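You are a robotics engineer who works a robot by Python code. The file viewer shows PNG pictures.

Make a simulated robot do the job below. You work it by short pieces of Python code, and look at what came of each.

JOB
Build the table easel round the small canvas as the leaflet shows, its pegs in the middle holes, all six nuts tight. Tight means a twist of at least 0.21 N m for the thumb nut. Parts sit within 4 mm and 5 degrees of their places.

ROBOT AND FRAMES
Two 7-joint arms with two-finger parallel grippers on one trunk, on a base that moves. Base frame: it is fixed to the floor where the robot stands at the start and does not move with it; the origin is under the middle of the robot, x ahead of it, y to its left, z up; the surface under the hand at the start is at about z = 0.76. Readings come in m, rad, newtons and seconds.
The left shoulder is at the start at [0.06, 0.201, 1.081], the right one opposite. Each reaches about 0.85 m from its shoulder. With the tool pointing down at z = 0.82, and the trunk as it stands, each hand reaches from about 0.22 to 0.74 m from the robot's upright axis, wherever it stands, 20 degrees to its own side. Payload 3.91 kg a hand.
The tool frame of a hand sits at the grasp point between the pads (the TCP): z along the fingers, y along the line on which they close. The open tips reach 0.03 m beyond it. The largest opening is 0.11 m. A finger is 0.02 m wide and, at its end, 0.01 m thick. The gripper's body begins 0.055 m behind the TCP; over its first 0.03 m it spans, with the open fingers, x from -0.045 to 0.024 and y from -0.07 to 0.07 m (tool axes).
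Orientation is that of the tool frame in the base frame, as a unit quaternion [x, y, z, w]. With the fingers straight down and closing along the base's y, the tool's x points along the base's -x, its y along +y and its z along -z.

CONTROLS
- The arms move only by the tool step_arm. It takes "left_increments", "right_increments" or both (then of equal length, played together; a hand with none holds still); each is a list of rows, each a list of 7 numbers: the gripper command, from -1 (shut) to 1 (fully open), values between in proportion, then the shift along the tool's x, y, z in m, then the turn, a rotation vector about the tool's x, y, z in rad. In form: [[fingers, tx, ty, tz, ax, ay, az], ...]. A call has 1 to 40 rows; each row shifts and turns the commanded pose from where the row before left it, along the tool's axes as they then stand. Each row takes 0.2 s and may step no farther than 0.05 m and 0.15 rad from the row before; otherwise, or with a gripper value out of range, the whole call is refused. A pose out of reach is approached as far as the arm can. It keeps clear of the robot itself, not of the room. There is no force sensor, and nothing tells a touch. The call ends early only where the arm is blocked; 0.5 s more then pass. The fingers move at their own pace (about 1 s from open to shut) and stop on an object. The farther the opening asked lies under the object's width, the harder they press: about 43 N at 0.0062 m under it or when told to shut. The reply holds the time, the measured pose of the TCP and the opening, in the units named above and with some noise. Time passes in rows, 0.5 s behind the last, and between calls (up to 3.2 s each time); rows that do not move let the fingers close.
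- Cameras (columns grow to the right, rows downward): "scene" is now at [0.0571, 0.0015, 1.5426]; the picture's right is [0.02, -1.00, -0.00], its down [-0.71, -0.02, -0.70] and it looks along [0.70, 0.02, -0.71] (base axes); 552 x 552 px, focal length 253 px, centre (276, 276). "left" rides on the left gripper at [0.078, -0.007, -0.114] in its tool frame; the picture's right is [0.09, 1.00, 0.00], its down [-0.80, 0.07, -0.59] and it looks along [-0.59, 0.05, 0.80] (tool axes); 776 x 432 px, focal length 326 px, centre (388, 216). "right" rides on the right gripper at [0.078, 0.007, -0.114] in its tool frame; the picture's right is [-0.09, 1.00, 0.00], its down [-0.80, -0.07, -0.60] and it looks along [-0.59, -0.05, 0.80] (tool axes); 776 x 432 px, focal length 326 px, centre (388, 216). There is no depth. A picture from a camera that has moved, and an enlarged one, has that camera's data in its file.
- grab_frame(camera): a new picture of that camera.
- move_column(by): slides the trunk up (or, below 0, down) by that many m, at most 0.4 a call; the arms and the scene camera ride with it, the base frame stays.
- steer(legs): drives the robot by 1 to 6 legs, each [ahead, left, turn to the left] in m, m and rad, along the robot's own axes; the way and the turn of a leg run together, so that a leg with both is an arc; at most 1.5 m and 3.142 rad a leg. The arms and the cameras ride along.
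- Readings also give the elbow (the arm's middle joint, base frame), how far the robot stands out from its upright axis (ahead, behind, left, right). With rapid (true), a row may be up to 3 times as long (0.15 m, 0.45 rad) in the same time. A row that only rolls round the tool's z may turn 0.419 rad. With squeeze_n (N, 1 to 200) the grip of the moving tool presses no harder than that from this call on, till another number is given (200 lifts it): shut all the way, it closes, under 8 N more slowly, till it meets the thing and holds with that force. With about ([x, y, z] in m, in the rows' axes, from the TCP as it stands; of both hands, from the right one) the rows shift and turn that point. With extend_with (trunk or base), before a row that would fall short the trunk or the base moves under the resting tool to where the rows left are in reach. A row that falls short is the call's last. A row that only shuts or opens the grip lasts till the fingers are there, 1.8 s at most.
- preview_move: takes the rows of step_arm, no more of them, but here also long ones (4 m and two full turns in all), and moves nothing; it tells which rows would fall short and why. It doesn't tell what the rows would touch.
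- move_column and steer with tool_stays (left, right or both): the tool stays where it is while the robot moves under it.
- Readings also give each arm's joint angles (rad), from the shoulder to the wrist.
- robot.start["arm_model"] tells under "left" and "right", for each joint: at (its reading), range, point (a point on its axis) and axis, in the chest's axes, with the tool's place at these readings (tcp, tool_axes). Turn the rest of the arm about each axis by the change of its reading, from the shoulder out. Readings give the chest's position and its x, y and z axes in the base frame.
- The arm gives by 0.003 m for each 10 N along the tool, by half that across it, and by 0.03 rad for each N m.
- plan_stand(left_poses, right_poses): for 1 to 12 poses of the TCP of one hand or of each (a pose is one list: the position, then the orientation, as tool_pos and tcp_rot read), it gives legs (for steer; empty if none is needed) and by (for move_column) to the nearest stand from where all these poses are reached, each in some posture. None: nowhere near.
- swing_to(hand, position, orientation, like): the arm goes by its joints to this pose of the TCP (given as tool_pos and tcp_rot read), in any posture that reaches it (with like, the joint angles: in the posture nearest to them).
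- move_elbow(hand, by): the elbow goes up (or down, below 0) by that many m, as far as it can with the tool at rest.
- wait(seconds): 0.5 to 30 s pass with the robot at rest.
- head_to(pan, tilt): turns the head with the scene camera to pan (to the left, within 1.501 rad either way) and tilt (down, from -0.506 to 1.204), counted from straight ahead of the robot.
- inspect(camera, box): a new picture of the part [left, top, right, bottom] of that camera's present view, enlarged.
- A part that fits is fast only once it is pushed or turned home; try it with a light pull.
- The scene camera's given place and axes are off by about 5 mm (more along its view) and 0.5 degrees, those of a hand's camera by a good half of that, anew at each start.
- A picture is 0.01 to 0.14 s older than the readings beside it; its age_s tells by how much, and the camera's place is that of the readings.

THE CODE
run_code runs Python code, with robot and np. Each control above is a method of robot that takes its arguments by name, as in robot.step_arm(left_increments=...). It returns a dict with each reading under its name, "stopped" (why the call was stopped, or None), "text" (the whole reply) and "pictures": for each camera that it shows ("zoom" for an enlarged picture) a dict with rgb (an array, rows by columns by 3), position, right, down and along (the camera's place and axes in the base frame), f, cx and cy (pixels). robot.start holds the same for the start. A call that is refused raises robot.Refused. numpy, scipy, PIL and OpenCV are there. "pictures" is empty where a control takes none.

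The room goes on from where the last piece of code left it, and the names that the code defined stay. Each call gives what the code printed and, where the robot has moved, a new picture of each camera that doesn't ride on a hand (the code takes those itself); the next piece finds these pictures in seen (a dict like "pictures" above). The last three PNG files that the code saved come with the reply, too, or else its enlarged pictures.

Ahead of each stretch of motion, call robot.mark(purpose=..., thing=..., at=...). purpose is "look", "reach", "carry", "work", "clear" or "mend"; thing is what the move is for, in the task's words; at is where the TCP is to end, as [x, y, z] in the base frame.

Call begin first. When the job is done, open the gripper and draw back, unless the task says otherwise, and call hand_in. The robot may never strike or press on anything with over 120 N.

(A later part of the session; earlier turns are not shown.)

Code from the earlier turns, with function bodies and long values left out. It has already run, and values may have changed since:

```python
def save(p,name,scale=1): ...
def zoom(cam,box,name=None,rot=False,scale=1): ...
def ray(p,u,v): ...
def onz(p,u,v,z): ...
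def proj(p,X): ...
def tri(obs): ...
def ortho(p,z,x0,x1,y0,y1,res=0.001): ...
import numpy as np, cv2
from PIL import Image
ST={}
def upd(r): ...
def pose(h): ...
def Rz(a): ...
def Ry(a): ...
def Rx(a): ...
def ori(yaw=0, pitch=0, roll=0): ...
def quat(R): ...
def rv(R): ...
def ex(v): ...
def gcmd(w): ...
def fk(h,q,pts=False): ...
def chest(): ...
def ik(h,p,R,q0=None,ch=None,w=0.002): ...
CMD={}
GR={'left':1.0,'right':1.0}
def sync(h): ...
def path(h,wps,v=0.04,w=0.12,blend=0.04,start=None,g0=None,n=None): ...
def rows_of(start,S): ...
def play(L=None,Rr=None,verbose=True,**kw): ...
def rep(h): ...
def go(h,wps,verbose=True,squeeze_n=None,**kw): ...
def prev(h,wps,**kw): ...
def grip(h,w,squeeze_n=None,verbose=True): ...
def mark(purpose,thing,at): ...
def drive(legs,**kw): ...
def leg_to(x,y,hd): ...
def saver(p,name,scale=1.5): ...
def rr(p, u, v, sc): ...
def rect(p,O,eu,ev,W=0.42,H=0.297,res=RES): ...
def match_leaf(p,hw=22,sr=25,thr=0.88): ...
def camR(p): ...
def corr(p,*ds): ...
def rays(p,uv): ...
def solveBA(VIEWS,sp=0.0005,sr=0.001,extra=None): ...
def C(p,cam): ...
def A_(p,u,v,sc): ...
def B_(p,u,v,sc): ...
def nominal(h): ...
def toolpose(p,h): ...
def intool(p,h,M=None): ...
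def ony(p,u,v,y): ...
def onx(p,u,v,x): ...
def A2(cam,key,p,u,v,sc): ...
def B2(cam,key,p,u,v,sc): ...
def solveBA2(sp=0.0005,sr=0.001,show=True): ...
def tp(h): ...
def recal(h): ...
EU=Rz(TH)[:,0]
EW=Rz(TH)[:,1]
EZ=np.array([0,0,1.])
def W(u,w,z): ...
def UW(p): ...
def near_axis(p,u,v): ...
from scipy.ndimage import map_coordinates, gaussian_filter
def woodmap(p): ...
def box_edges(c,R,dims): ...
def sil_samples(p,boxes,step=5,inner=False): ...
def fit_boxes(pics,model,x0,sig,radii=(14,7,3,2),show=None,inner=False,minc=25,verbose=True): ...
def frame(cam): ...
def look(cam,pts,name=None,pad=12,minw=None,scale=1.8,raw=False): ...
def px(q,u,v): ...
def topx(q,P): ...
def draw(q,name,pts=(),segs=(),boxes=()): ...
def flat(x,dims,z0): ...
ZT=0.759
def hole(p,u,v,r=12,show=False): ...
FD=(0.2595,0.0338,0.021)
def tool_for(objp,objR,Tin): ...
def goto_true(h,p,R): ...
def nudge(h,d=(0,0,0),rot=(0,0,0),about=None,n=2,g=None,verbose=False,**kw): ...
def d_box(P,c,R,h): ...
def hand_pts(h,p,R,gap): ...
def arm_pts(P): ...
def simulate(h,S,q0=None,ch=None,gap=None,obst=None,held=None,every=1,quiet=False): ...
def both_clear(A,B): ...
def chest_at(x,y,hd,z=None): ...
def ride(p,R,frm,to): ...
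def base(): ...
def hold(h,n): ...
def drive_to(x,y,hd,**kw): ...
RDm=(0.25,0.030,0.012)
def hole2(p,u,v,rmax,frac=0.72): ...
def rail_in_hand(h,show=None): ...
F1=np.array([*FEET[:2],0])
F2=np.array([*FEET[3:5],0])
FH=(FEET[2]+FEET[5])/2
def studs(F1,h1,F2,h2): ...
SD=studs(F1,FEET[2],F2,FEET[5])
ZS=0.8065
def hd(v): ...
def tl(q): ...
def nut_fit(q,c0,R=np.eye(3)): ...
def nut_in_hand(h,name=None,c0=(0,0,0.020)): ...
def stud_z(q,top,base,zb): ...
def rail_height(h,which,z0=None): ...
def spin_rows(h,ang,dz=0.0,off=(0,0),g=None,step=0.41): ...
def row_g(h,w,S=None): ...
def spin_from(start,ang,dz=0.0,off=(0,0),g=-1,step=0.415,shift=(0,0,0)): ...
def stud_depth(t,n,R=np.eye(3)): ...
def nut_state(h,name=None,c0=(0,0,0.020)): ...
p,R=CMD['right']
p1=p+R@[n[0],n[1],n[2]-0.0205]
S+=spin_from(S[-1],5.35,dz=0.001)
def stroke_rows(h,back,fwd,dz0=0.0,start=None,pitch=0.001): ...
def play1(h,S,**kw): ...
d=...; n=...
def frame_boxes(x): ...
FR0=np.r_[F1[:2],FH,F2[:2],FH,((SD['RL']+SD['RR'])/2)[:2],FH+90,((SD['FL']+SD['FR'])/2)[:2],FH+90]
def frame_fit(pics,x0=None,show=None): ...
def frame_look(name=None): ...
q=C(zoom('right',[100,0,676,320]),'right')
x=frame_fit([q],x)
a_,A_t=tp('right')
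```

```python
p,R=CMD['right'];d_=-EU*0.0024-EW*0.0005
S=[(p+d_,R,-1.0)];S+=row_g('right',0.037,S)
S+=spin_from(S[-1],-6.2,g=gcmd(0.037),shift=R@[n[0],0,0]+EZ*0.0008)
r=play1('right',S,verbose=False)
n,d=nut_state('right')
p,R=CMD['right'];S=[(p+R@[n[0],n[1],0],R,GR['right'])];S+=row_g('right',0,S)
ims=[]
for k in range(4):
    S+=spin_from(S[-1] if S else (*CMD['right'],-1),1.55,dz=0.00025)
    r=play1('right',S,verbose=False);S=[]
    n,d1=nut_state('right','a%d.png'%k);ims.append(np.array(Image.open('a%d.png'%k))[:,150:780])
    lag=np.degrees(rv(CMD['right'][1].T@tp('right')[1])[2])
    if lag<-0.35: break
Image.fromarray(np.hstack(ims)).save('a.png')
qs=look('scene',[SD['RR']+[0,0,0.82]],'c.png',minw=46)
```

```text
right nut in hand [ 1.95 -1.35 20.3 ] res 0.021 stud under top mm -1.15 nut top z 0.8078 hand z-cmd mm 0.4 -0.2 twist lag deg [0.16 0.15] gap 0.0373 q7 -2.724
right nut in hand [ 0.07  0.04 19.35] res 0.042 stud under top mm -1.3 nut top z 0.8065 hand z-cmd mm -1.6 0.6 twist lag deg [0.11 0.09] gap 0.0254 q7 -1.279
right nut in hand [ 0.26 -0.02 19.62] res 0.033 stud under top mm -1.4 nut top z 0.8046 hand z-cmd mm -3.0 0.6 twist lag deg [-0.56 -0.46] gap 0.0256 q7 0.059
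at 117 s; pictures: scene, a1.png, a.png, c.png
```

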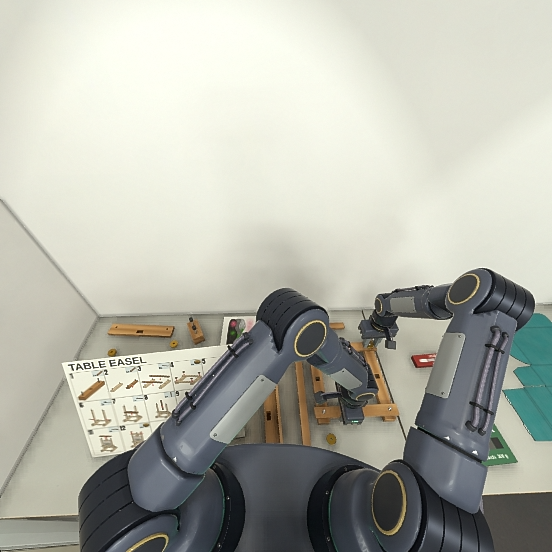

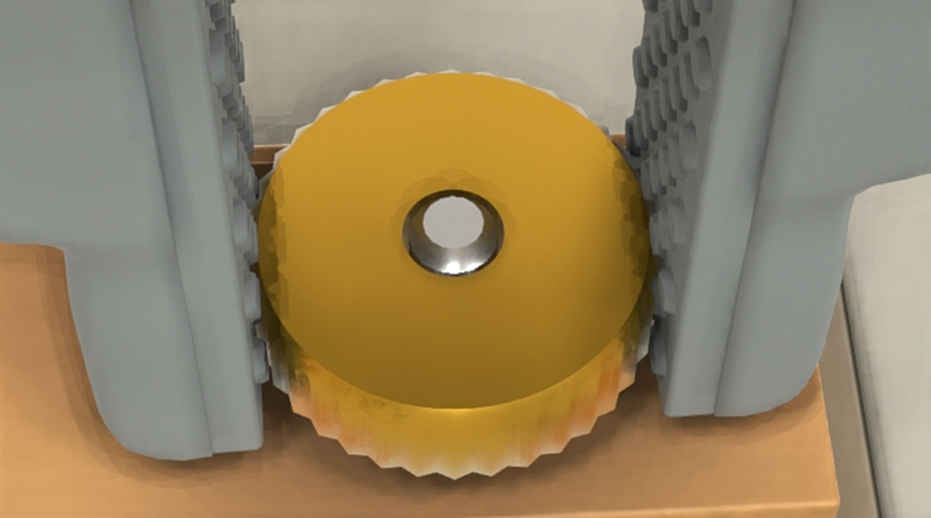

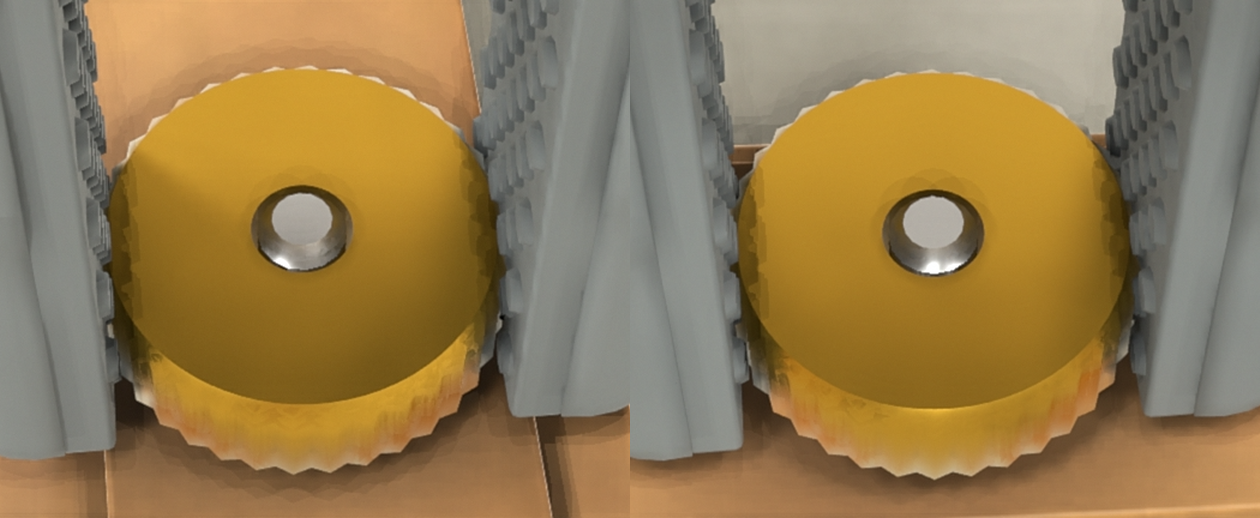

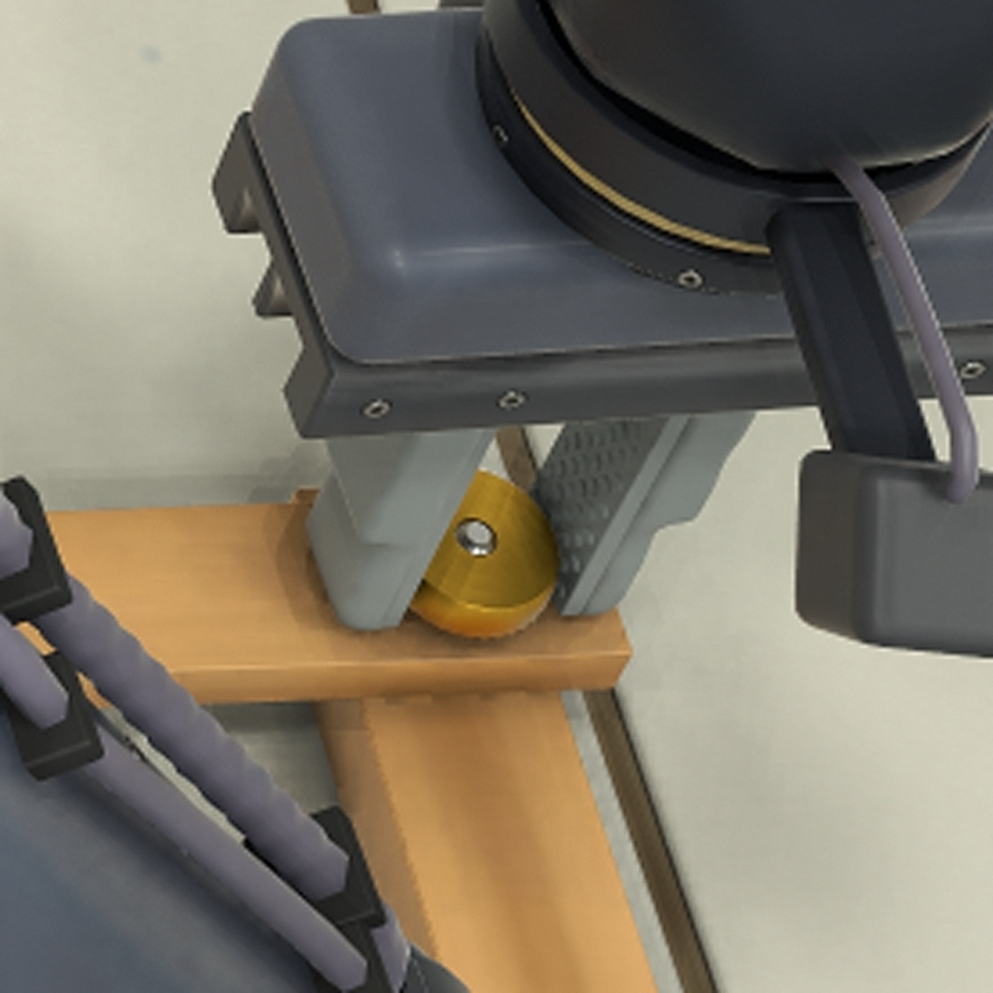

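```python
def knurl(h,n):
    z=zoom(h,[323,150,453,222]);t=intool(z,h);wm=np.asarray(t['rgb']).astype(np.float32)
    an=np.radians(np.linspace(-50,50,400));P=n+np.c_[0.01375*np.cos(an),0.01375*np.sin(an),0*an+0.0085];return t,an
print(CMD['right'][0])
r=play1('right',[(*CMD['right'],-1.0)]+spin_from((*CMD['right'],-1),0.6,step=0.15),verbose=False,squeeze_n=32)
n,d1=nut_state('right','a.png');rep('right');rep('left')
x=frame_fit([frame_look()],x,show='b.png')
```

```text
[ 0.7669 -0.5088  0.8272]
right nut in hand [ 0.05  0.01 19.73] res 0.017 stud under top mm -1.4 nut top z 0.8064 hand z-cmd mm -1.0 0.5 twist lag deg [0.31 0.25] gap 0.0265 q7 0.565
right pos [ 0.7663 -0.5104  0.8277] err mm [-0.6459 -1.5537  0.5219] rot err deg [ 0.29  0.14 -0.25] gap 0.0265 q [ 0.25  1.01 -0.1   1.44 -0.42  0.63  0.56] elb [ 0.583 -0.484  1.284] t 118.2
left pos [ 0.5724 -0.3425  0.8135] err mm [-1.1433  0.8445  1.1214] rot err deg [0.16 0.06 0.07] gap 0.0287 q [-0.86  1.41  0.1   1.5  -0.59  0.59 -0.06] elb [ 0.579 -0.169  1.28 ] t 118.2
fit n [343] med px [0.3]
right foot [ 0.713  -0.4198] -6.64
left foot [ 0.7114 -0.2233] -7.71
rear rail [ 0.8173 -0.3209] 84.25
front rail [ 0.6072 -0.3205] 83.89
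at 118 s; pictures: scene, a.png, b.png
```

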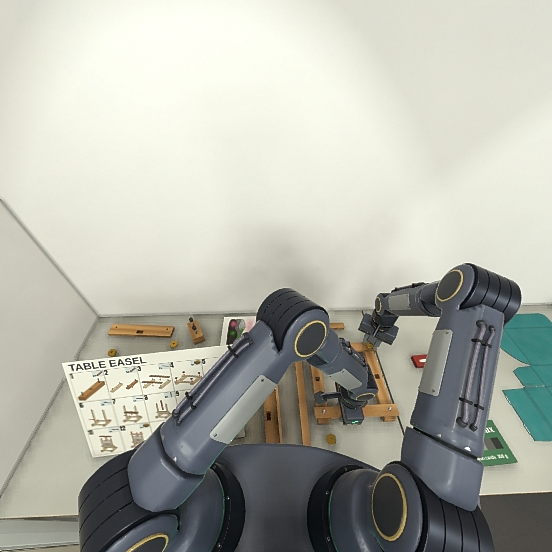

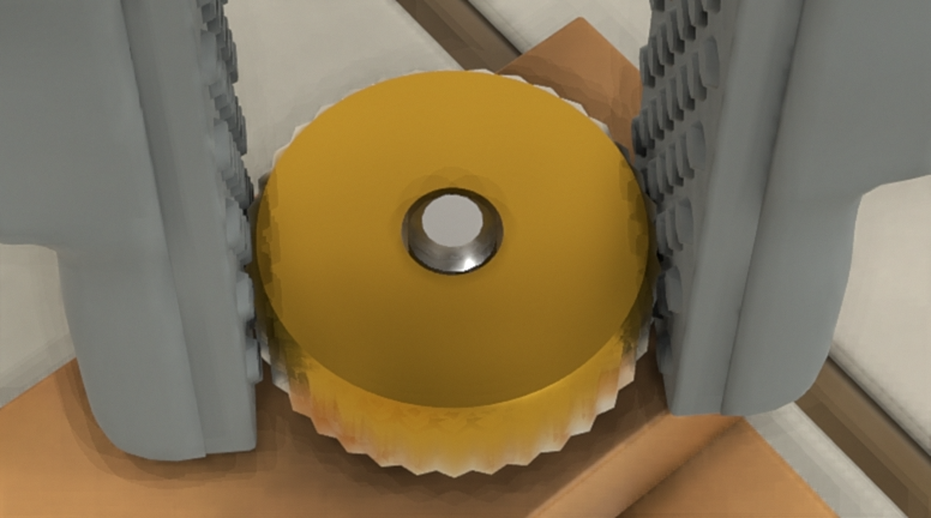

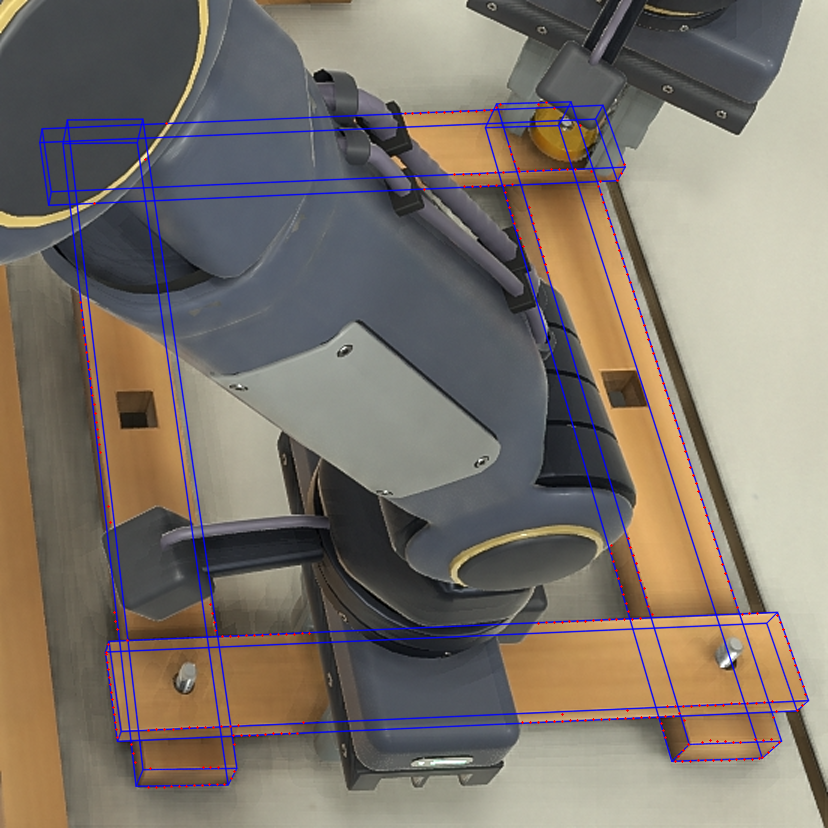

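```python
N3=np.array([0.8497,-0.2034,0.773])
mark('reach','thumb nut',N3+[0,0,0.02])
r=grip('left',0.046,verbose=False)
SL=path('left',[(CMD['left'][0]+EZ*0.05,),((0.72,-0.25,0.88),ori(-50)),(N3+[-0.003,0,0.075],ori(0),gcmd(0.044))],v=0.035,w=0.14)
simulate('left',SL);A=simulate.pts;b1=min(v[0] for k,v in simulate.best.items() if k[1]!='table');simulate('right',hold('right',1),quiet=True);bc=both_clear(A,simulate.pts);print(bc)
if bc[0]>15 and b1>0.01:
    r=play(SL,None)
    qn=look('left',[N3],'a.png',pad=30);n3=nut_fit(qn,N3);print(n3,nut_fit.res,toolpose(qn['raw'],'left')[0])
    x=frame_fit([frame_look()],x,show='b.png')
```

```text
left n 16 ik err 0.0 q end [-0.46  1.3  -0.24  1.2  -0.14  0.78  0.66] min margin [1.39 0.67 2.33 1.07 2.28 1.23 2.34] elb [ 0.673 -0.07   1.275] | near: {'hand-table': (32, 0)}
(73, 1)
left pos [ 0.8452 -0.2035  0.8472] err mm [-1.5 -0.1 -0.8] rot err deg [-0.11 -0.23  0.23] gap 0.0584 q [-0.47  1.29 -0.25  1.23 -0.12  0.76  0.66] elb [ 0.673 -0.067  1.278] t 123.1
[ 0.8514 -0.2043  0.7742] 0.020081674005379205 [ 0.8467 -0.2029  0.8487]
fit n [650] med px [0.3]
right foot [ 0.7132 -0.4201] -6.61
left foot [ 0.7113 -0.2221] -7.69
rear rail [ 0.8179 -0.3215] 83.99
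front rail [ 0.6074 -0.3206] 83.93
at 123 s; pictures: scene, a.png, b.png
```

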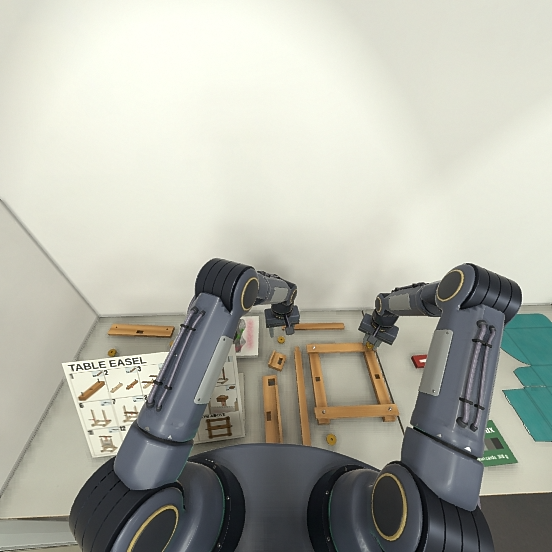

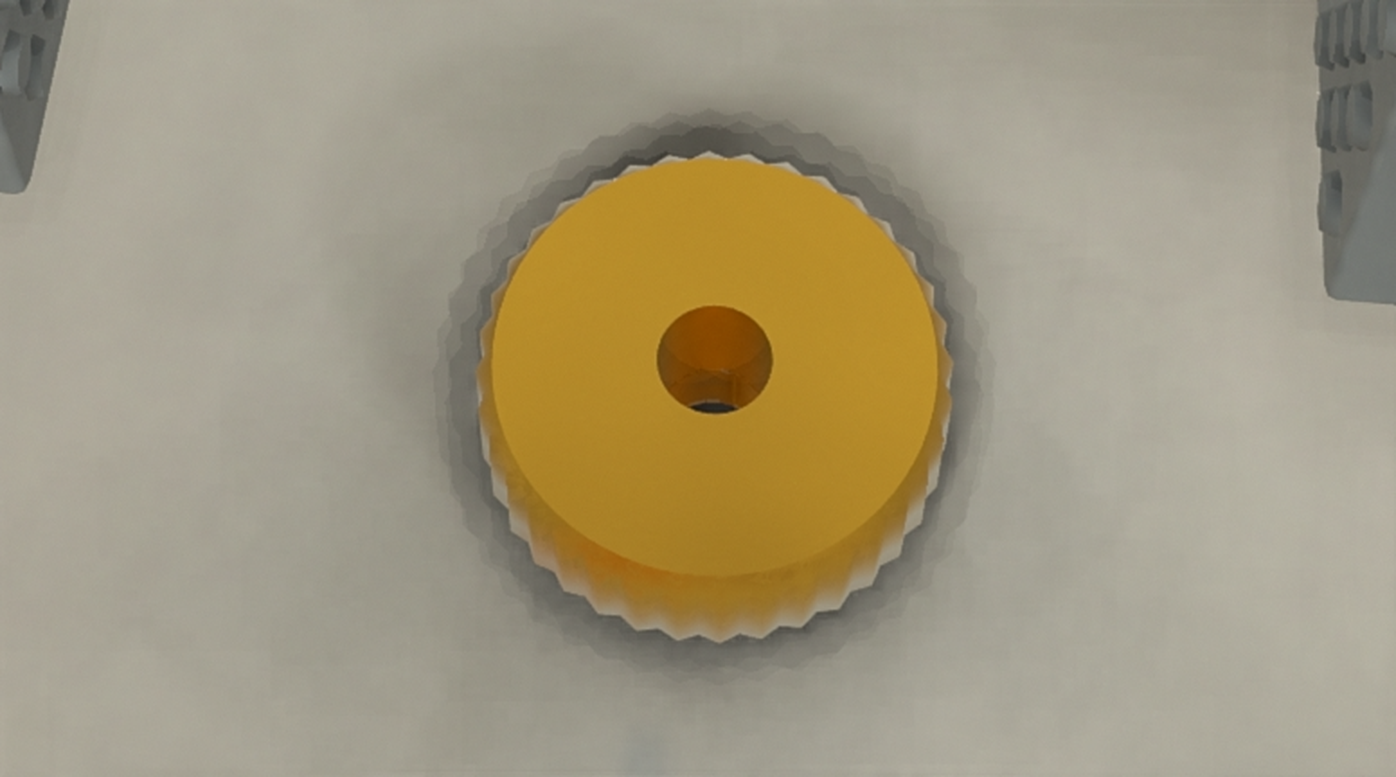

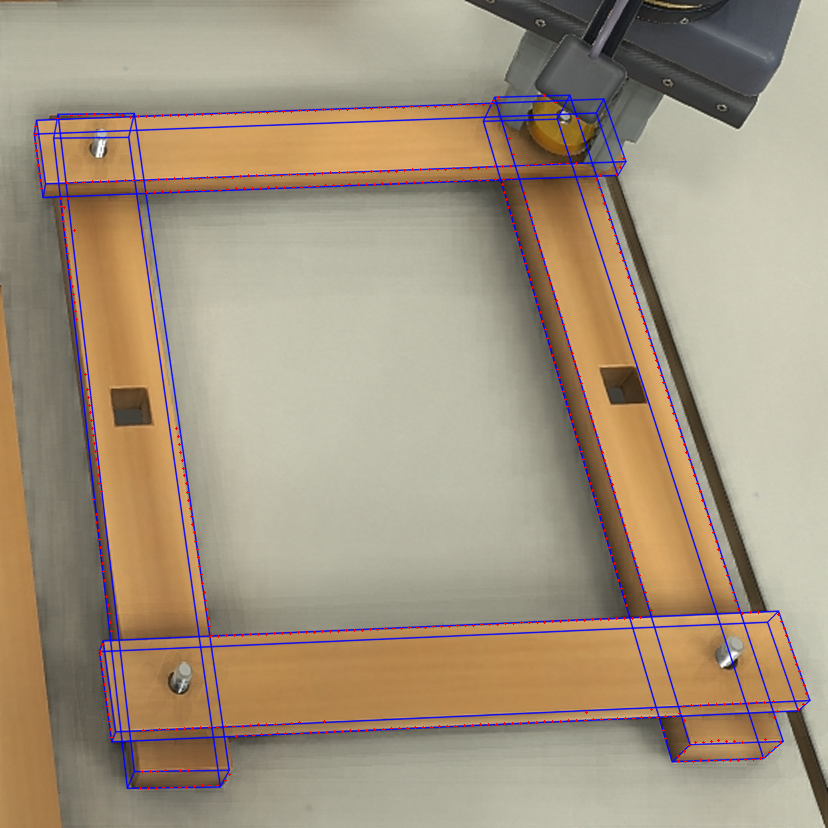

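```python
src=open('lib.py').read()
src=src.replace("a[2]+(b[2]-a[2])*u","(b[2] if x>0 or len(K)==2 else a[2])")
i0=src.index('def path(');i1=src.index('def rows_of');exec(src[i0:i1]);open('lib.py','w').write(src)
def rel_target(h,q,P,Pin):
    """commanded position that brings the seen point P to the tool-frame place Pin (orientation kept)"""
    a_,A_t=toolpose(q['raw'],h);return CMD[h][0]+(np.array(P)-a_)-A_t@np.array(Pin)
p1=rel_target('left',qn,n3,(0,0,0.0195));print(p1)
r=go('left',[(p1,None,gcmd(0.038))],v=0.02)
n=nut_in_hand('left','a.png');print(n*1000)
p,R=CMD['left'];S=[]
if np.hypot(n[0],n[1])>0.0006 or abs(n[2]-0.0195)>0.001: S=[(p+R@[n[0],n[1],n[2]-0.0195],R,GR['left'])]*2
S+=row_g('left',0,S)
r=play(S,None,squeeze_n=22)
n=nut_in_hand('left','b.png');print(n*1000)
```

```text
[ 0.8513 -0.2048  0.7929]
left pos [ 0.8494 -0.2037  0.7928] err mm [-1.9068  1.0736 -0.1109] rot err deg [-0.11 -0.11  0.23] gap 0.0385 q [-0.43  1.43 -0.25  1.14 -0.12  0.71  0.65] elb [ 0.684 -0.078  1.231] t 124.6
[-0.0198  0.4115 19.6626]
left pos [ 0.8508 -0.2056  0.7923] err mm [-0.5068 -0.8264 -0.6109] rot err deg [0.   0.11 0.  ] gap 0.0269 q [-0.43  1.43 -0.25  1.13 -0.12  0.72  0.65] elb [ 0.685 -0.078  1.234] t 125.8
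[ 0.6402 -0.0365 19.218 ]
at 126 s; pictures: scene, a.png, b.png
```

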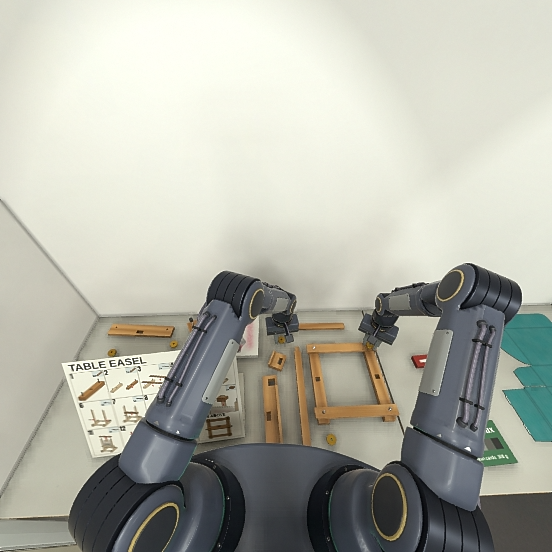

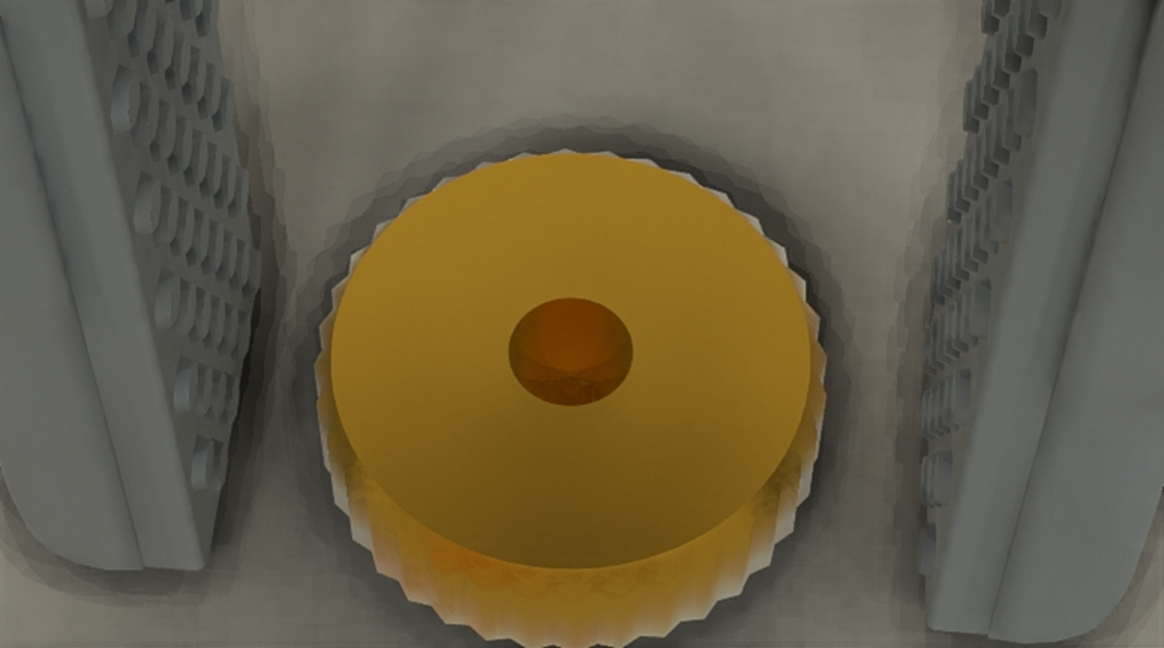

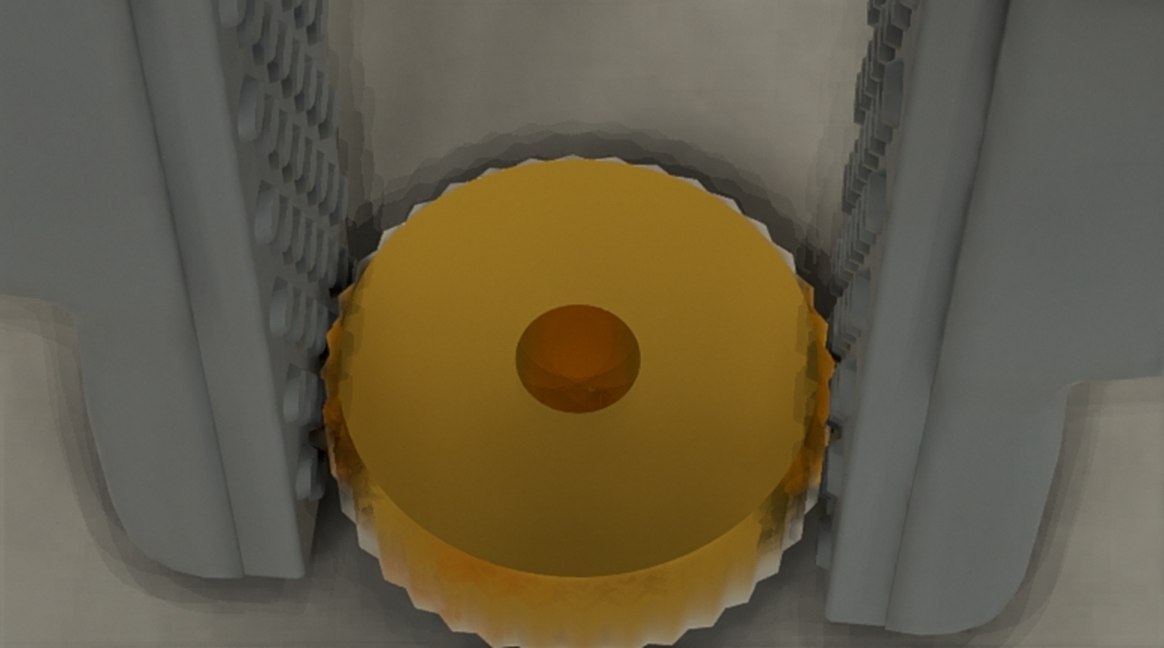

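```python
mark('carry','thumb nut',SD['FL']+[0,0,0.875])
SL=path('left',[(CMD['left'][0]+EZ*0.06,),((0.66,-0.26,0.88),ori(45)),(SD['FL']+[0,0,0.875],ori(80))],v=0.035,w=0.14)
simulate('left',SL);A=simulate.pts;b1=min(v[0] for k,v in simulate.best.items() if k[1]!='table');simulate('right',hold('right',1),quiet=True);bc=both_clear(A,simulate.pts);print(bc)
if bc[0]>15 and b1>0.01:
    r=play(SL,None)
    qb=look('left',[SD['FL']+[0,0,ZS],SD['FL']+[0,0,ZS+.05]],'b.png',pad=35)
    n=nut_in_hand('left');print(n*1000,nut_fit.res)
    print(robot.preview_move(left_increments=[[-1,0,0,0,0,0,0.4]]*15)['text'])
```

```text
left n 14 ik err 0.0 q end [-1.27  1.25 -0.46  1.76  0.52  0.55  2.12] min margin [0.98 0.65 2.1  0.9  2.34 1.24 0.88] elb [ 0.455 -0.179  1.345] | near: {'hand-table': (13, 0)}
(50, 13)
left pos [ 0.5758 -0.288   0.8745] err mm [-1.9381 -0.568  -0.5   ] rot err deg [ 0.18  0.15 -0.07] gap 0.0269 q [-1.27  1.25 -0.46  1.76  0.52  0.55  2.12] elb [ 0.454 -0.178  1.345] t 129.1
[ 0.6692 -0.0298 19.2449] 0.02682475764325537
every row is in reach
at 129 s; pictures: scene, b.png
```

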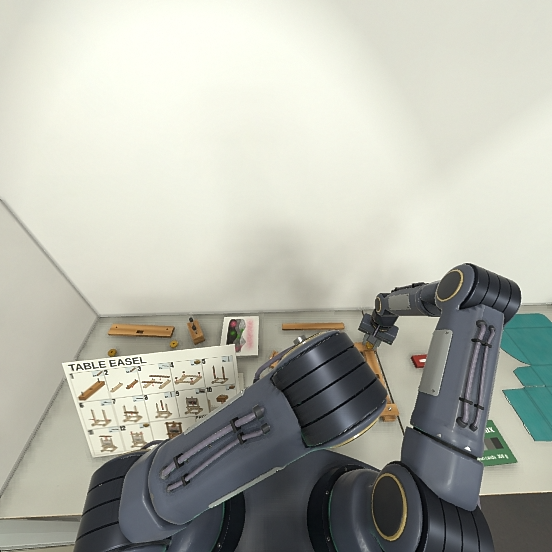

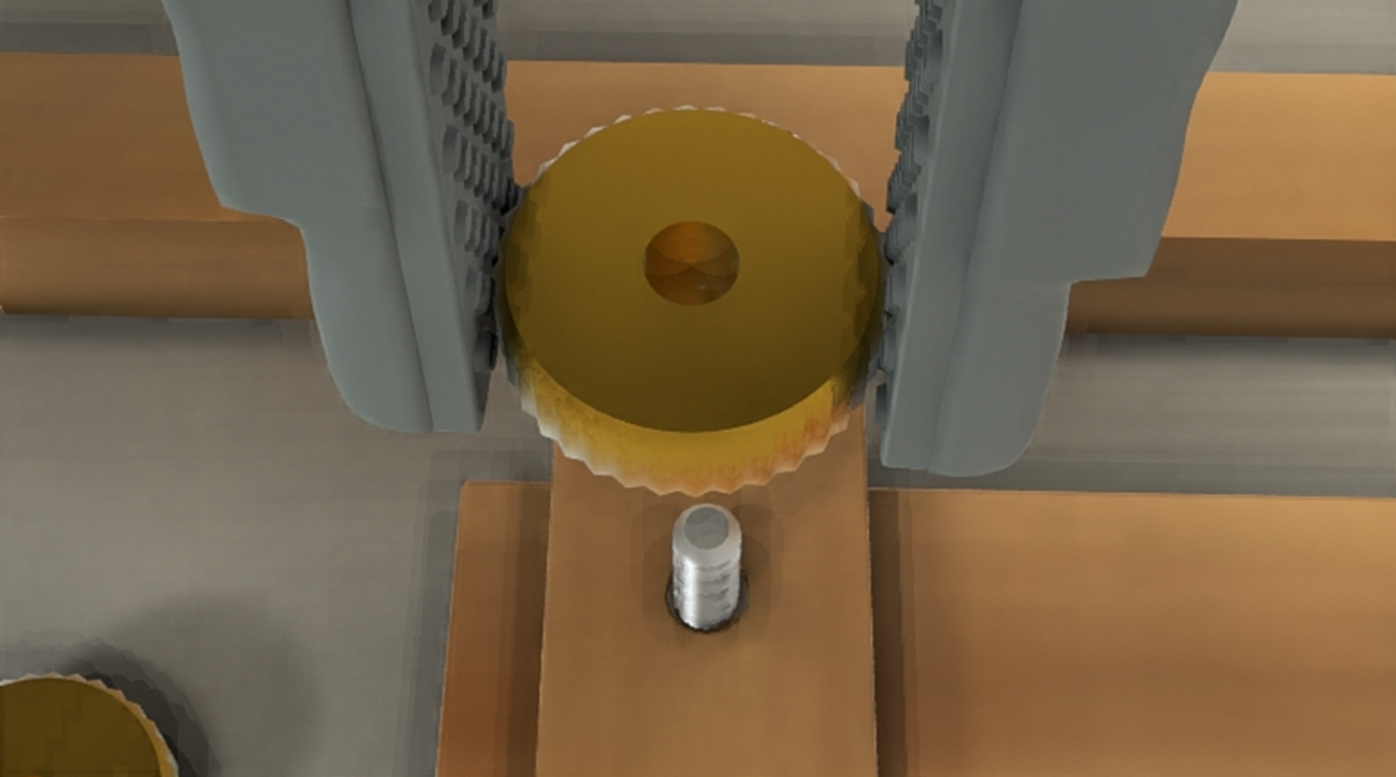

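```python
ZS=0.8074
def stud_in_tool(h,q,uv,ztop):
    a_,A_t=toolpose(q['raw'],h);zz=0.45*a_[2]+0.2*pose(h)[0][2]+0.35*CMD[h][0][2]
    Rm=CMD[h][1]@ex(0.6*rv(CMD[h][1].T@A_t));t=tl(q);o,d=ray(*px(t,*uv));up=Rm.T@EZ
    return o+d*((ztop-zz-o@up)/(d@up)),Rm
st,Rm=stud_in_tool('left',qb,(706,527),ZS);print(st*1000)
p,R=CMD['left'];dv=Rm@(st-n);print(dv*1000)
p1=p+[dv[0],dv[1],0];ztouch=p[2]+dv[2]+0.014;zthread=p[2]+dv[2]+0.0027
mark('carry','thumb nut',[p1[0],p1[1],zthread])
r=go('left',[(np.r_[p1[:2],ztouch+0.003],None,None,0.014),(np.r_[p1[:2],ztouch-0.003],None,None,0.003)],blend=0,verbose=False)
n,d=nut_state('left')
r=go('left',[(np.r_[p1[:2],zthread-0.0005],None,None,0.003)],blend=0)
n,d=nut_state('left','a.png')
S=spin_rows('left',5.7);simulate('left',S);A=simulate.pts;simulate('right',hold('right',1),quiet=True);print(both_clear(A,simulate.pts))
```

```text
[-1.0173 -1.2198 67.659 ]
[  1.3488   1.5235 -48.4154]
left nut in hand [ 1.14 -0.09 18.35] res 0.049 stud under top mm 6.25 nut top z 0.8253 hand z-cmd mm 6.0 4.0 twist lag deg [0.23 0.23] gap 0.0269 q7 2.091
left pos [ 0.5786 -0.2857  0.8311] err mm [-0.4869  0.2086  2.3154] rot err deg [-0.06  0.25 -0.23] gap 0.0268 q [-1.21  1.35 -0.41  1.73  0.55  0.46  2.09] elb [ 0.472 -0.196  1.318] t 131.1
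left nut in hand [-2.44 -0.06 19.77] res 0.103 stud under top mm -0.3 nut top z 0.8103 hand z-cmd mm 1.3 2.3 twist lag deg [0.11 0.23] gap 0.0268 q7 2.087
left n 14 ik err 0.0 q end [-0.47  1.38  0.47  1.72 -1.25  0.79 -2.29] min margin [1.1  0.68 2.1  0.93 1.61 1.22 0.71] elb [ 0.674 -0.086  1.253] | near: {'hand-table': (40, 0)}
(56, 0)
at 131 s; pictures: scene, a.png
```

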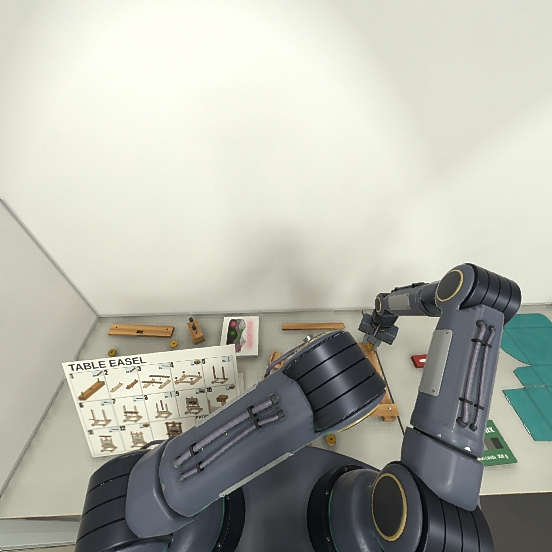

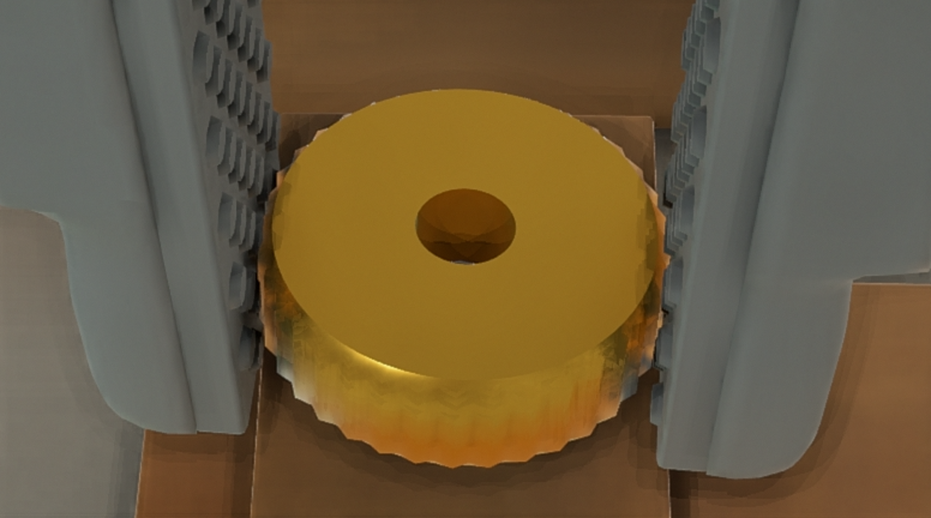

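```python
def nut_fit_tilt(q,c0,tilts=np.arange(-24,24.1,3)):
    best=None
    for a in tilts:
        try: c=nut_fit(q,c0,Ry(a))
        except Exception as e: continue
        if best is None or nut_fit.res<best[0]: best=(nut_fit.res,a,c)
    for a in best[1]+np.array([-2,-1,1,2]):
        c=nut_fit(q,best[2],Ry(a))
        if nut_fit.res<best[0]: best=(nut_fit.res,a,c)
    return best
z=zoom('left',[323,146,453,218]);t=intool(z,'left');res,a,c=nut_fit_tilt(t,[-0.001,0,0.017]);a_,A_t=toolpose(z,'left')
print(res,a,c*1000,'top',a_+A_t@c,'bottom',a_+A_t@(c+Ry(a)@[0,0,0.014]))
q=look('left',[SD['FL']+[0,0,0.8]],'b.png',pad=120)
x=fit_boxes([q],lambda x:[flat(x[:3],FD,ZT),flat(x[3:],RDm,ZT+0.021)],np.r_[F2[:2],FH,FR0[9:]],[.002,.002,.5]*2,inner=True,minc=12,radii=(20,10,4,2),show='a.png');print(x,np.r_[x[:2],0]+Rz(x[2])@[-0.105,0,0],np.r_[x[3:5],0]+Rz(x[5])@[0.1,0,0])
saver(frame('right'),'c.png',1.5)
```

```text
0.048821977025481245 10.0 [-1.0785 -0.1179 17.9686] top [ 0.5803 -0.285   0.8121] bottom [ 0.5798 -0.2874  0.7984]
fit n [230] med px [0.37]
[ 0.6839 -0.2992 -6.5888  0.5698 -0.3848 84.3202] [ 0.5795 -0.2871  0.    ] [ 0.5797 -0.2853  0.    ]
at 131 s; pictures: b.png, a.png, c.png
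```

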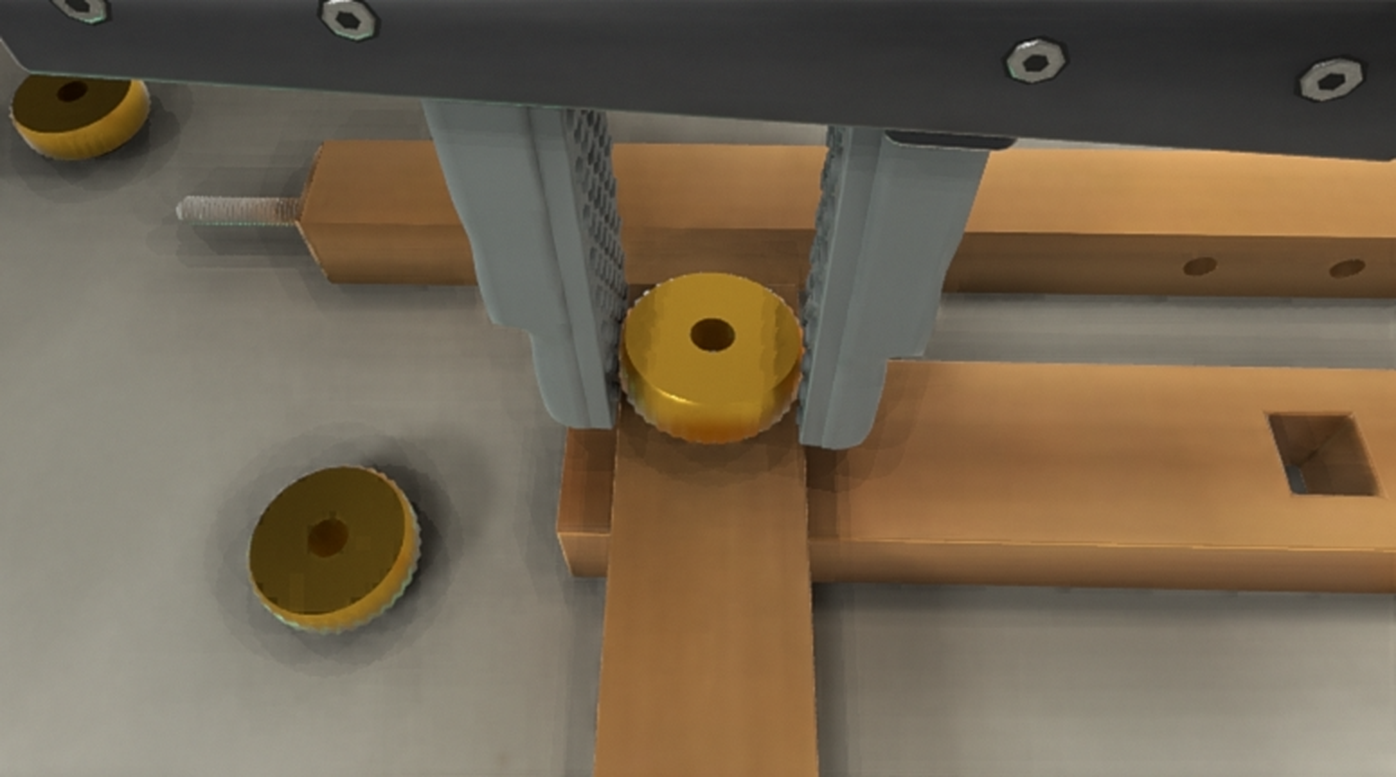

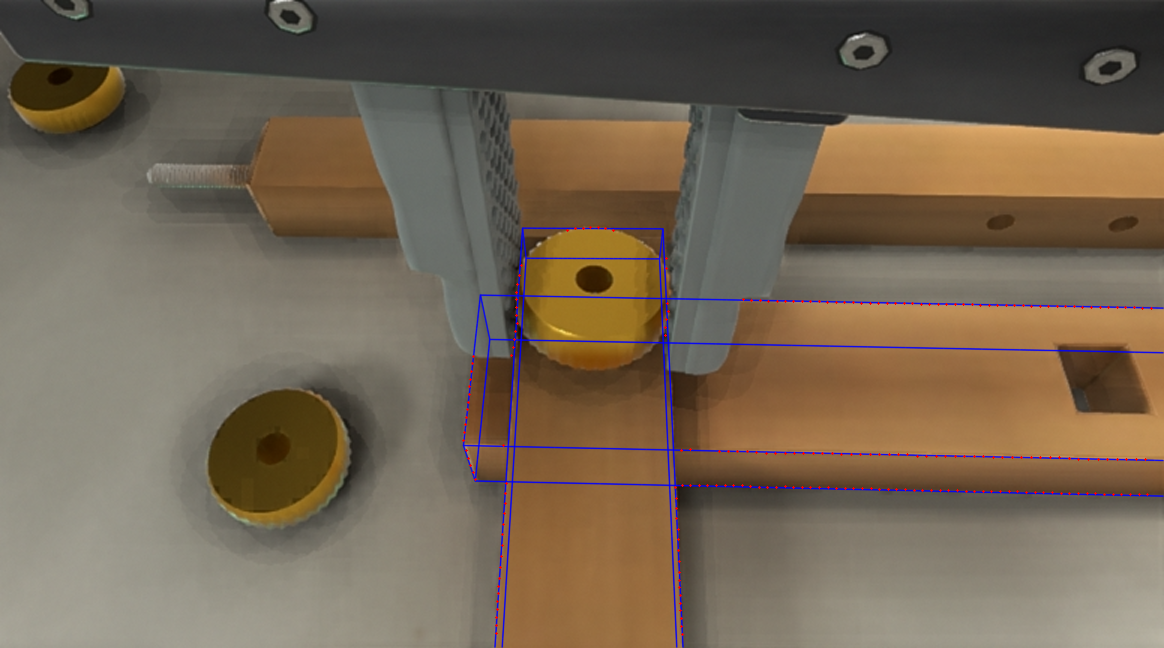

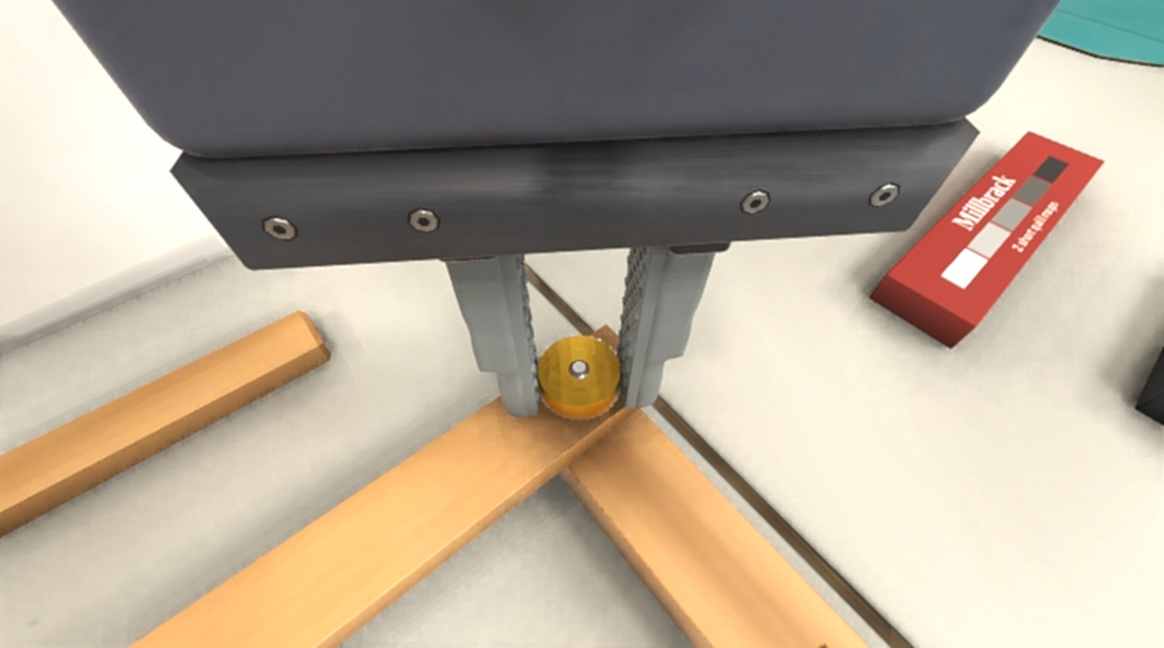

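```python
mark('mend','thumb nut',CMD['left'][0])
p,R=CMD['left']
S=row_g('left',0.037);S+=[(p+R@[0.0014,0,0]+EZ*0.001,R,gcmd(0.037))]
r=play(S,None,verbose=False)
n,d=nut_state('left','a.png')
z=zoom('left',[323,146,453,218]);t=intool(z,'left');print(nut_fit_tilt(t,n,np.arange(-12,12.1,3)))
```

```text
left nut in hand [ 0.6  -0.45 18.01] res 0.032 stud under top mm 2.95 nut top z 0.8121 hand z-cmd mm 0.4 0.8 twist lag deg [0.18 0.23] gap 0.0368 q7 2.089
(np.float64(0.03258753502551233), np.float64(-1.0), array([ 0.0002, -0.0004,  0.0187]))
at 132 s; pictures: scene, a.png
```

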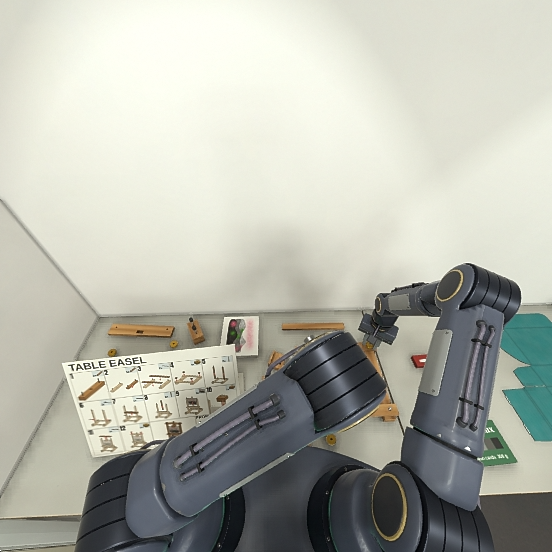

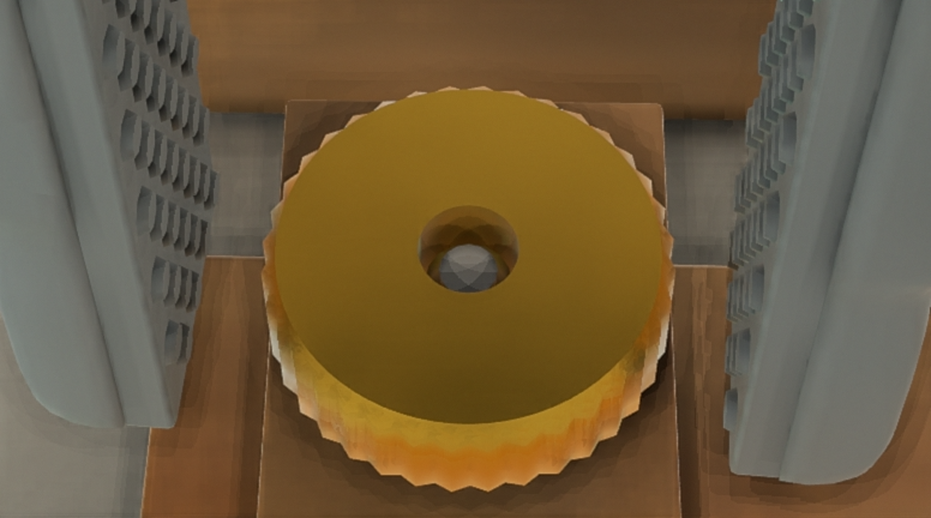

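```python
def screw(h,stroke=5.8,maxn=7,first_open=True,zin=0.0195,final=-0.0014,extra=1.0):
    """starts with open fingers round the nut and the wrist wound back"""
    for k in range(maxn):
        n,d=nut_state(h)
        if nut_fit.res>0.07 or np.hypot(n[0],n[1])>0.004 or not 0.015<n[2]<0.026: print('odd fit, stop');return False
        left=(d-final)*6283;last=left+extra<=stroke
        ang=min(stroke,max(left,0)+extra)
        p,R=CMD[h];sh=R@[n[0],n[1],n[2]-zin];S=[]
        if np.linalg.norm(sh)>0.0006: S=[(p+sh,R,GR[h])]
        S+=row_g(h,0,S)
        if k==0: S+=spin_from(S[-1],0.4,dz=0.001);S+=spin_from(S[-1],ang-0.4,dz=(ang-0.4)/6283)
        elif not last: S+=spin_from(S[-1],ang,dz=ang/6283)
        else:
            if left>0.5: S+=spin_from(S[-1],left-0.3,dz=(left-0.3)/6283)
            S+=spin_from(S[-1],ang-(left-0.3 if left>0.5 else 0),step=0.2)
        r=play1(h,S,verbose=False,squeeze_n=30 if last else 22)
        if r['stopped']: return False
        n,d2=nut_state(h,'a.png');print('  stroke',round(ang,2),'advance mm',round((d-d2)*1000,2),'last' if last else '')
        if last or (k>0 and (d-d2)<ang/6283-0.00045): return True
        nxt=min(stroke,max((d2-final)*6283,0)+extra+0.4)
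        S=row_g(h,0.037);S+=spin_from(S[-1],-nxt,g=gcmd(0.037),dz=-0.0007 if k==0 else 0)
        r=play1(h,S,verbose=False)
        if r['stopped']: return False
mark('work','thumb nut',CMD['left'][0])
ok=screw('left');print(ok);rep('left');rep('right')
```

```text
left nut in hand [ 0.61 -0.44 17.99] res 0.036 stud under top mm 2.95 nut top z 0.8122 hand z-cmd mm 0.4 0.8 twist lag deg [0.18 0.23] gap 0.0368 q7 2.089
left nut in hand [-0.23 -0.04 19.7 ] res 0.041 stud under top mm 1.75 nut top z 0.8127 hand z-cmd mm 2.9 0.6 twist lag deg [0.32 0.28] gap 0.0263 q7 -2.384
  stroke 5.8 advance mm 1.2 
left nut in hand [-0.09 -0.08 18.12] res 0.031 stud under top mm 1.9 nut top z 0.811 hand z-cmd mm -1.0 -3.3 twist lag deg [-0.18 -0.18] gap 0.0369 q7 2.119
left nut in hand [ 1.08 -0.07 19.4 ] res 0.056 stud under top mm 1.05 nut top z 0.8112 hand z-cmd mm 0.0 0.2 twist lag deg [0.01 0.12] gap 0.0252 q7 -2.374
  stroke 5.8 advance mm 0.85 
left nut in hand [ 0.31 -1.1  18.96] res 0.042 stud under top mm 1.05 nut top z 0.8104 hand z-cmd mm -1.2 -1.9 twist lag deg [-0.43 -0.43] gap 0.0373 q7 2.128
left nut in hand [-0.23 -0.06 19.93] res 0.039 stud under top mm 0.05 nut top z 0.8106 hand z-cmd mm 0.3 -0.6 twist lag deg [-0.19 -0.04] gap 0.0268 q7 -2.372
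  stroke 5.8 advance mm 1.0 
left nut in hand [ 0.07 -0.08 19.4 ] res 0.04 stud under top mm 0.1 nut top z 0.8088 hand z-cmd mm -2.0 -1.8 twist lag deg [-0.05 -0.02] gap 0.0369 q7 2.171
left nut in hand [ 0.78 -0.09 18.37] res 0.05 stud under top mm -0.9 nut top z 0.8091 hand z-cmd mm -1.8 -2.4 twist lag deg [0.26 0.28] gap 0.0264 q7 -2.372
  stroke 5.8 advance mm 1.0 
left nut in hand [ 0.41  0.44 19.13] res 0.036 stud under top mm -0.9 nut top z 0.807 hand z-cmd mm -3.2 -2.4 twist lag deg [-0.34 -0.25] gap 0.0364 q7 1.354
left nut in hand [-0.37 -0.03 19.57] res 0.033 stud under top mm -1.3 nut top z 0.8077 hand z-cmd mm -1.9 -2.7 twist lag deg [-0.49 -0.37] gap 0.0254 q7 -1.972
  stroke 4.14 advance mm 0.4 last
True
left pos [ 0.5794 -0.2878  0.8265] err mm [-0.4256  0.2097 -2.6982] rot err deg [ 0.21 -0.1   0.37] gap 0.0254 q [-0.46  1.4   0.49  1.72 -1.27  0.81 -1.97] elb [ 0.675 -0.083  1.248] t 170.3
right pos [ 0.7664 -0.5104  0.8277] err mm [-0.5459 -1.5537  0.5219] rot err deg [ 0.29  0.14 -0.14] gap 0.0266 q [ 0.25  1.01 -0.1   1.44 -0.42  0.63  0.56] elb [ 0.584 -0.485  1.285] t 170.3
at 170 s; pictures: scene, a.png
```

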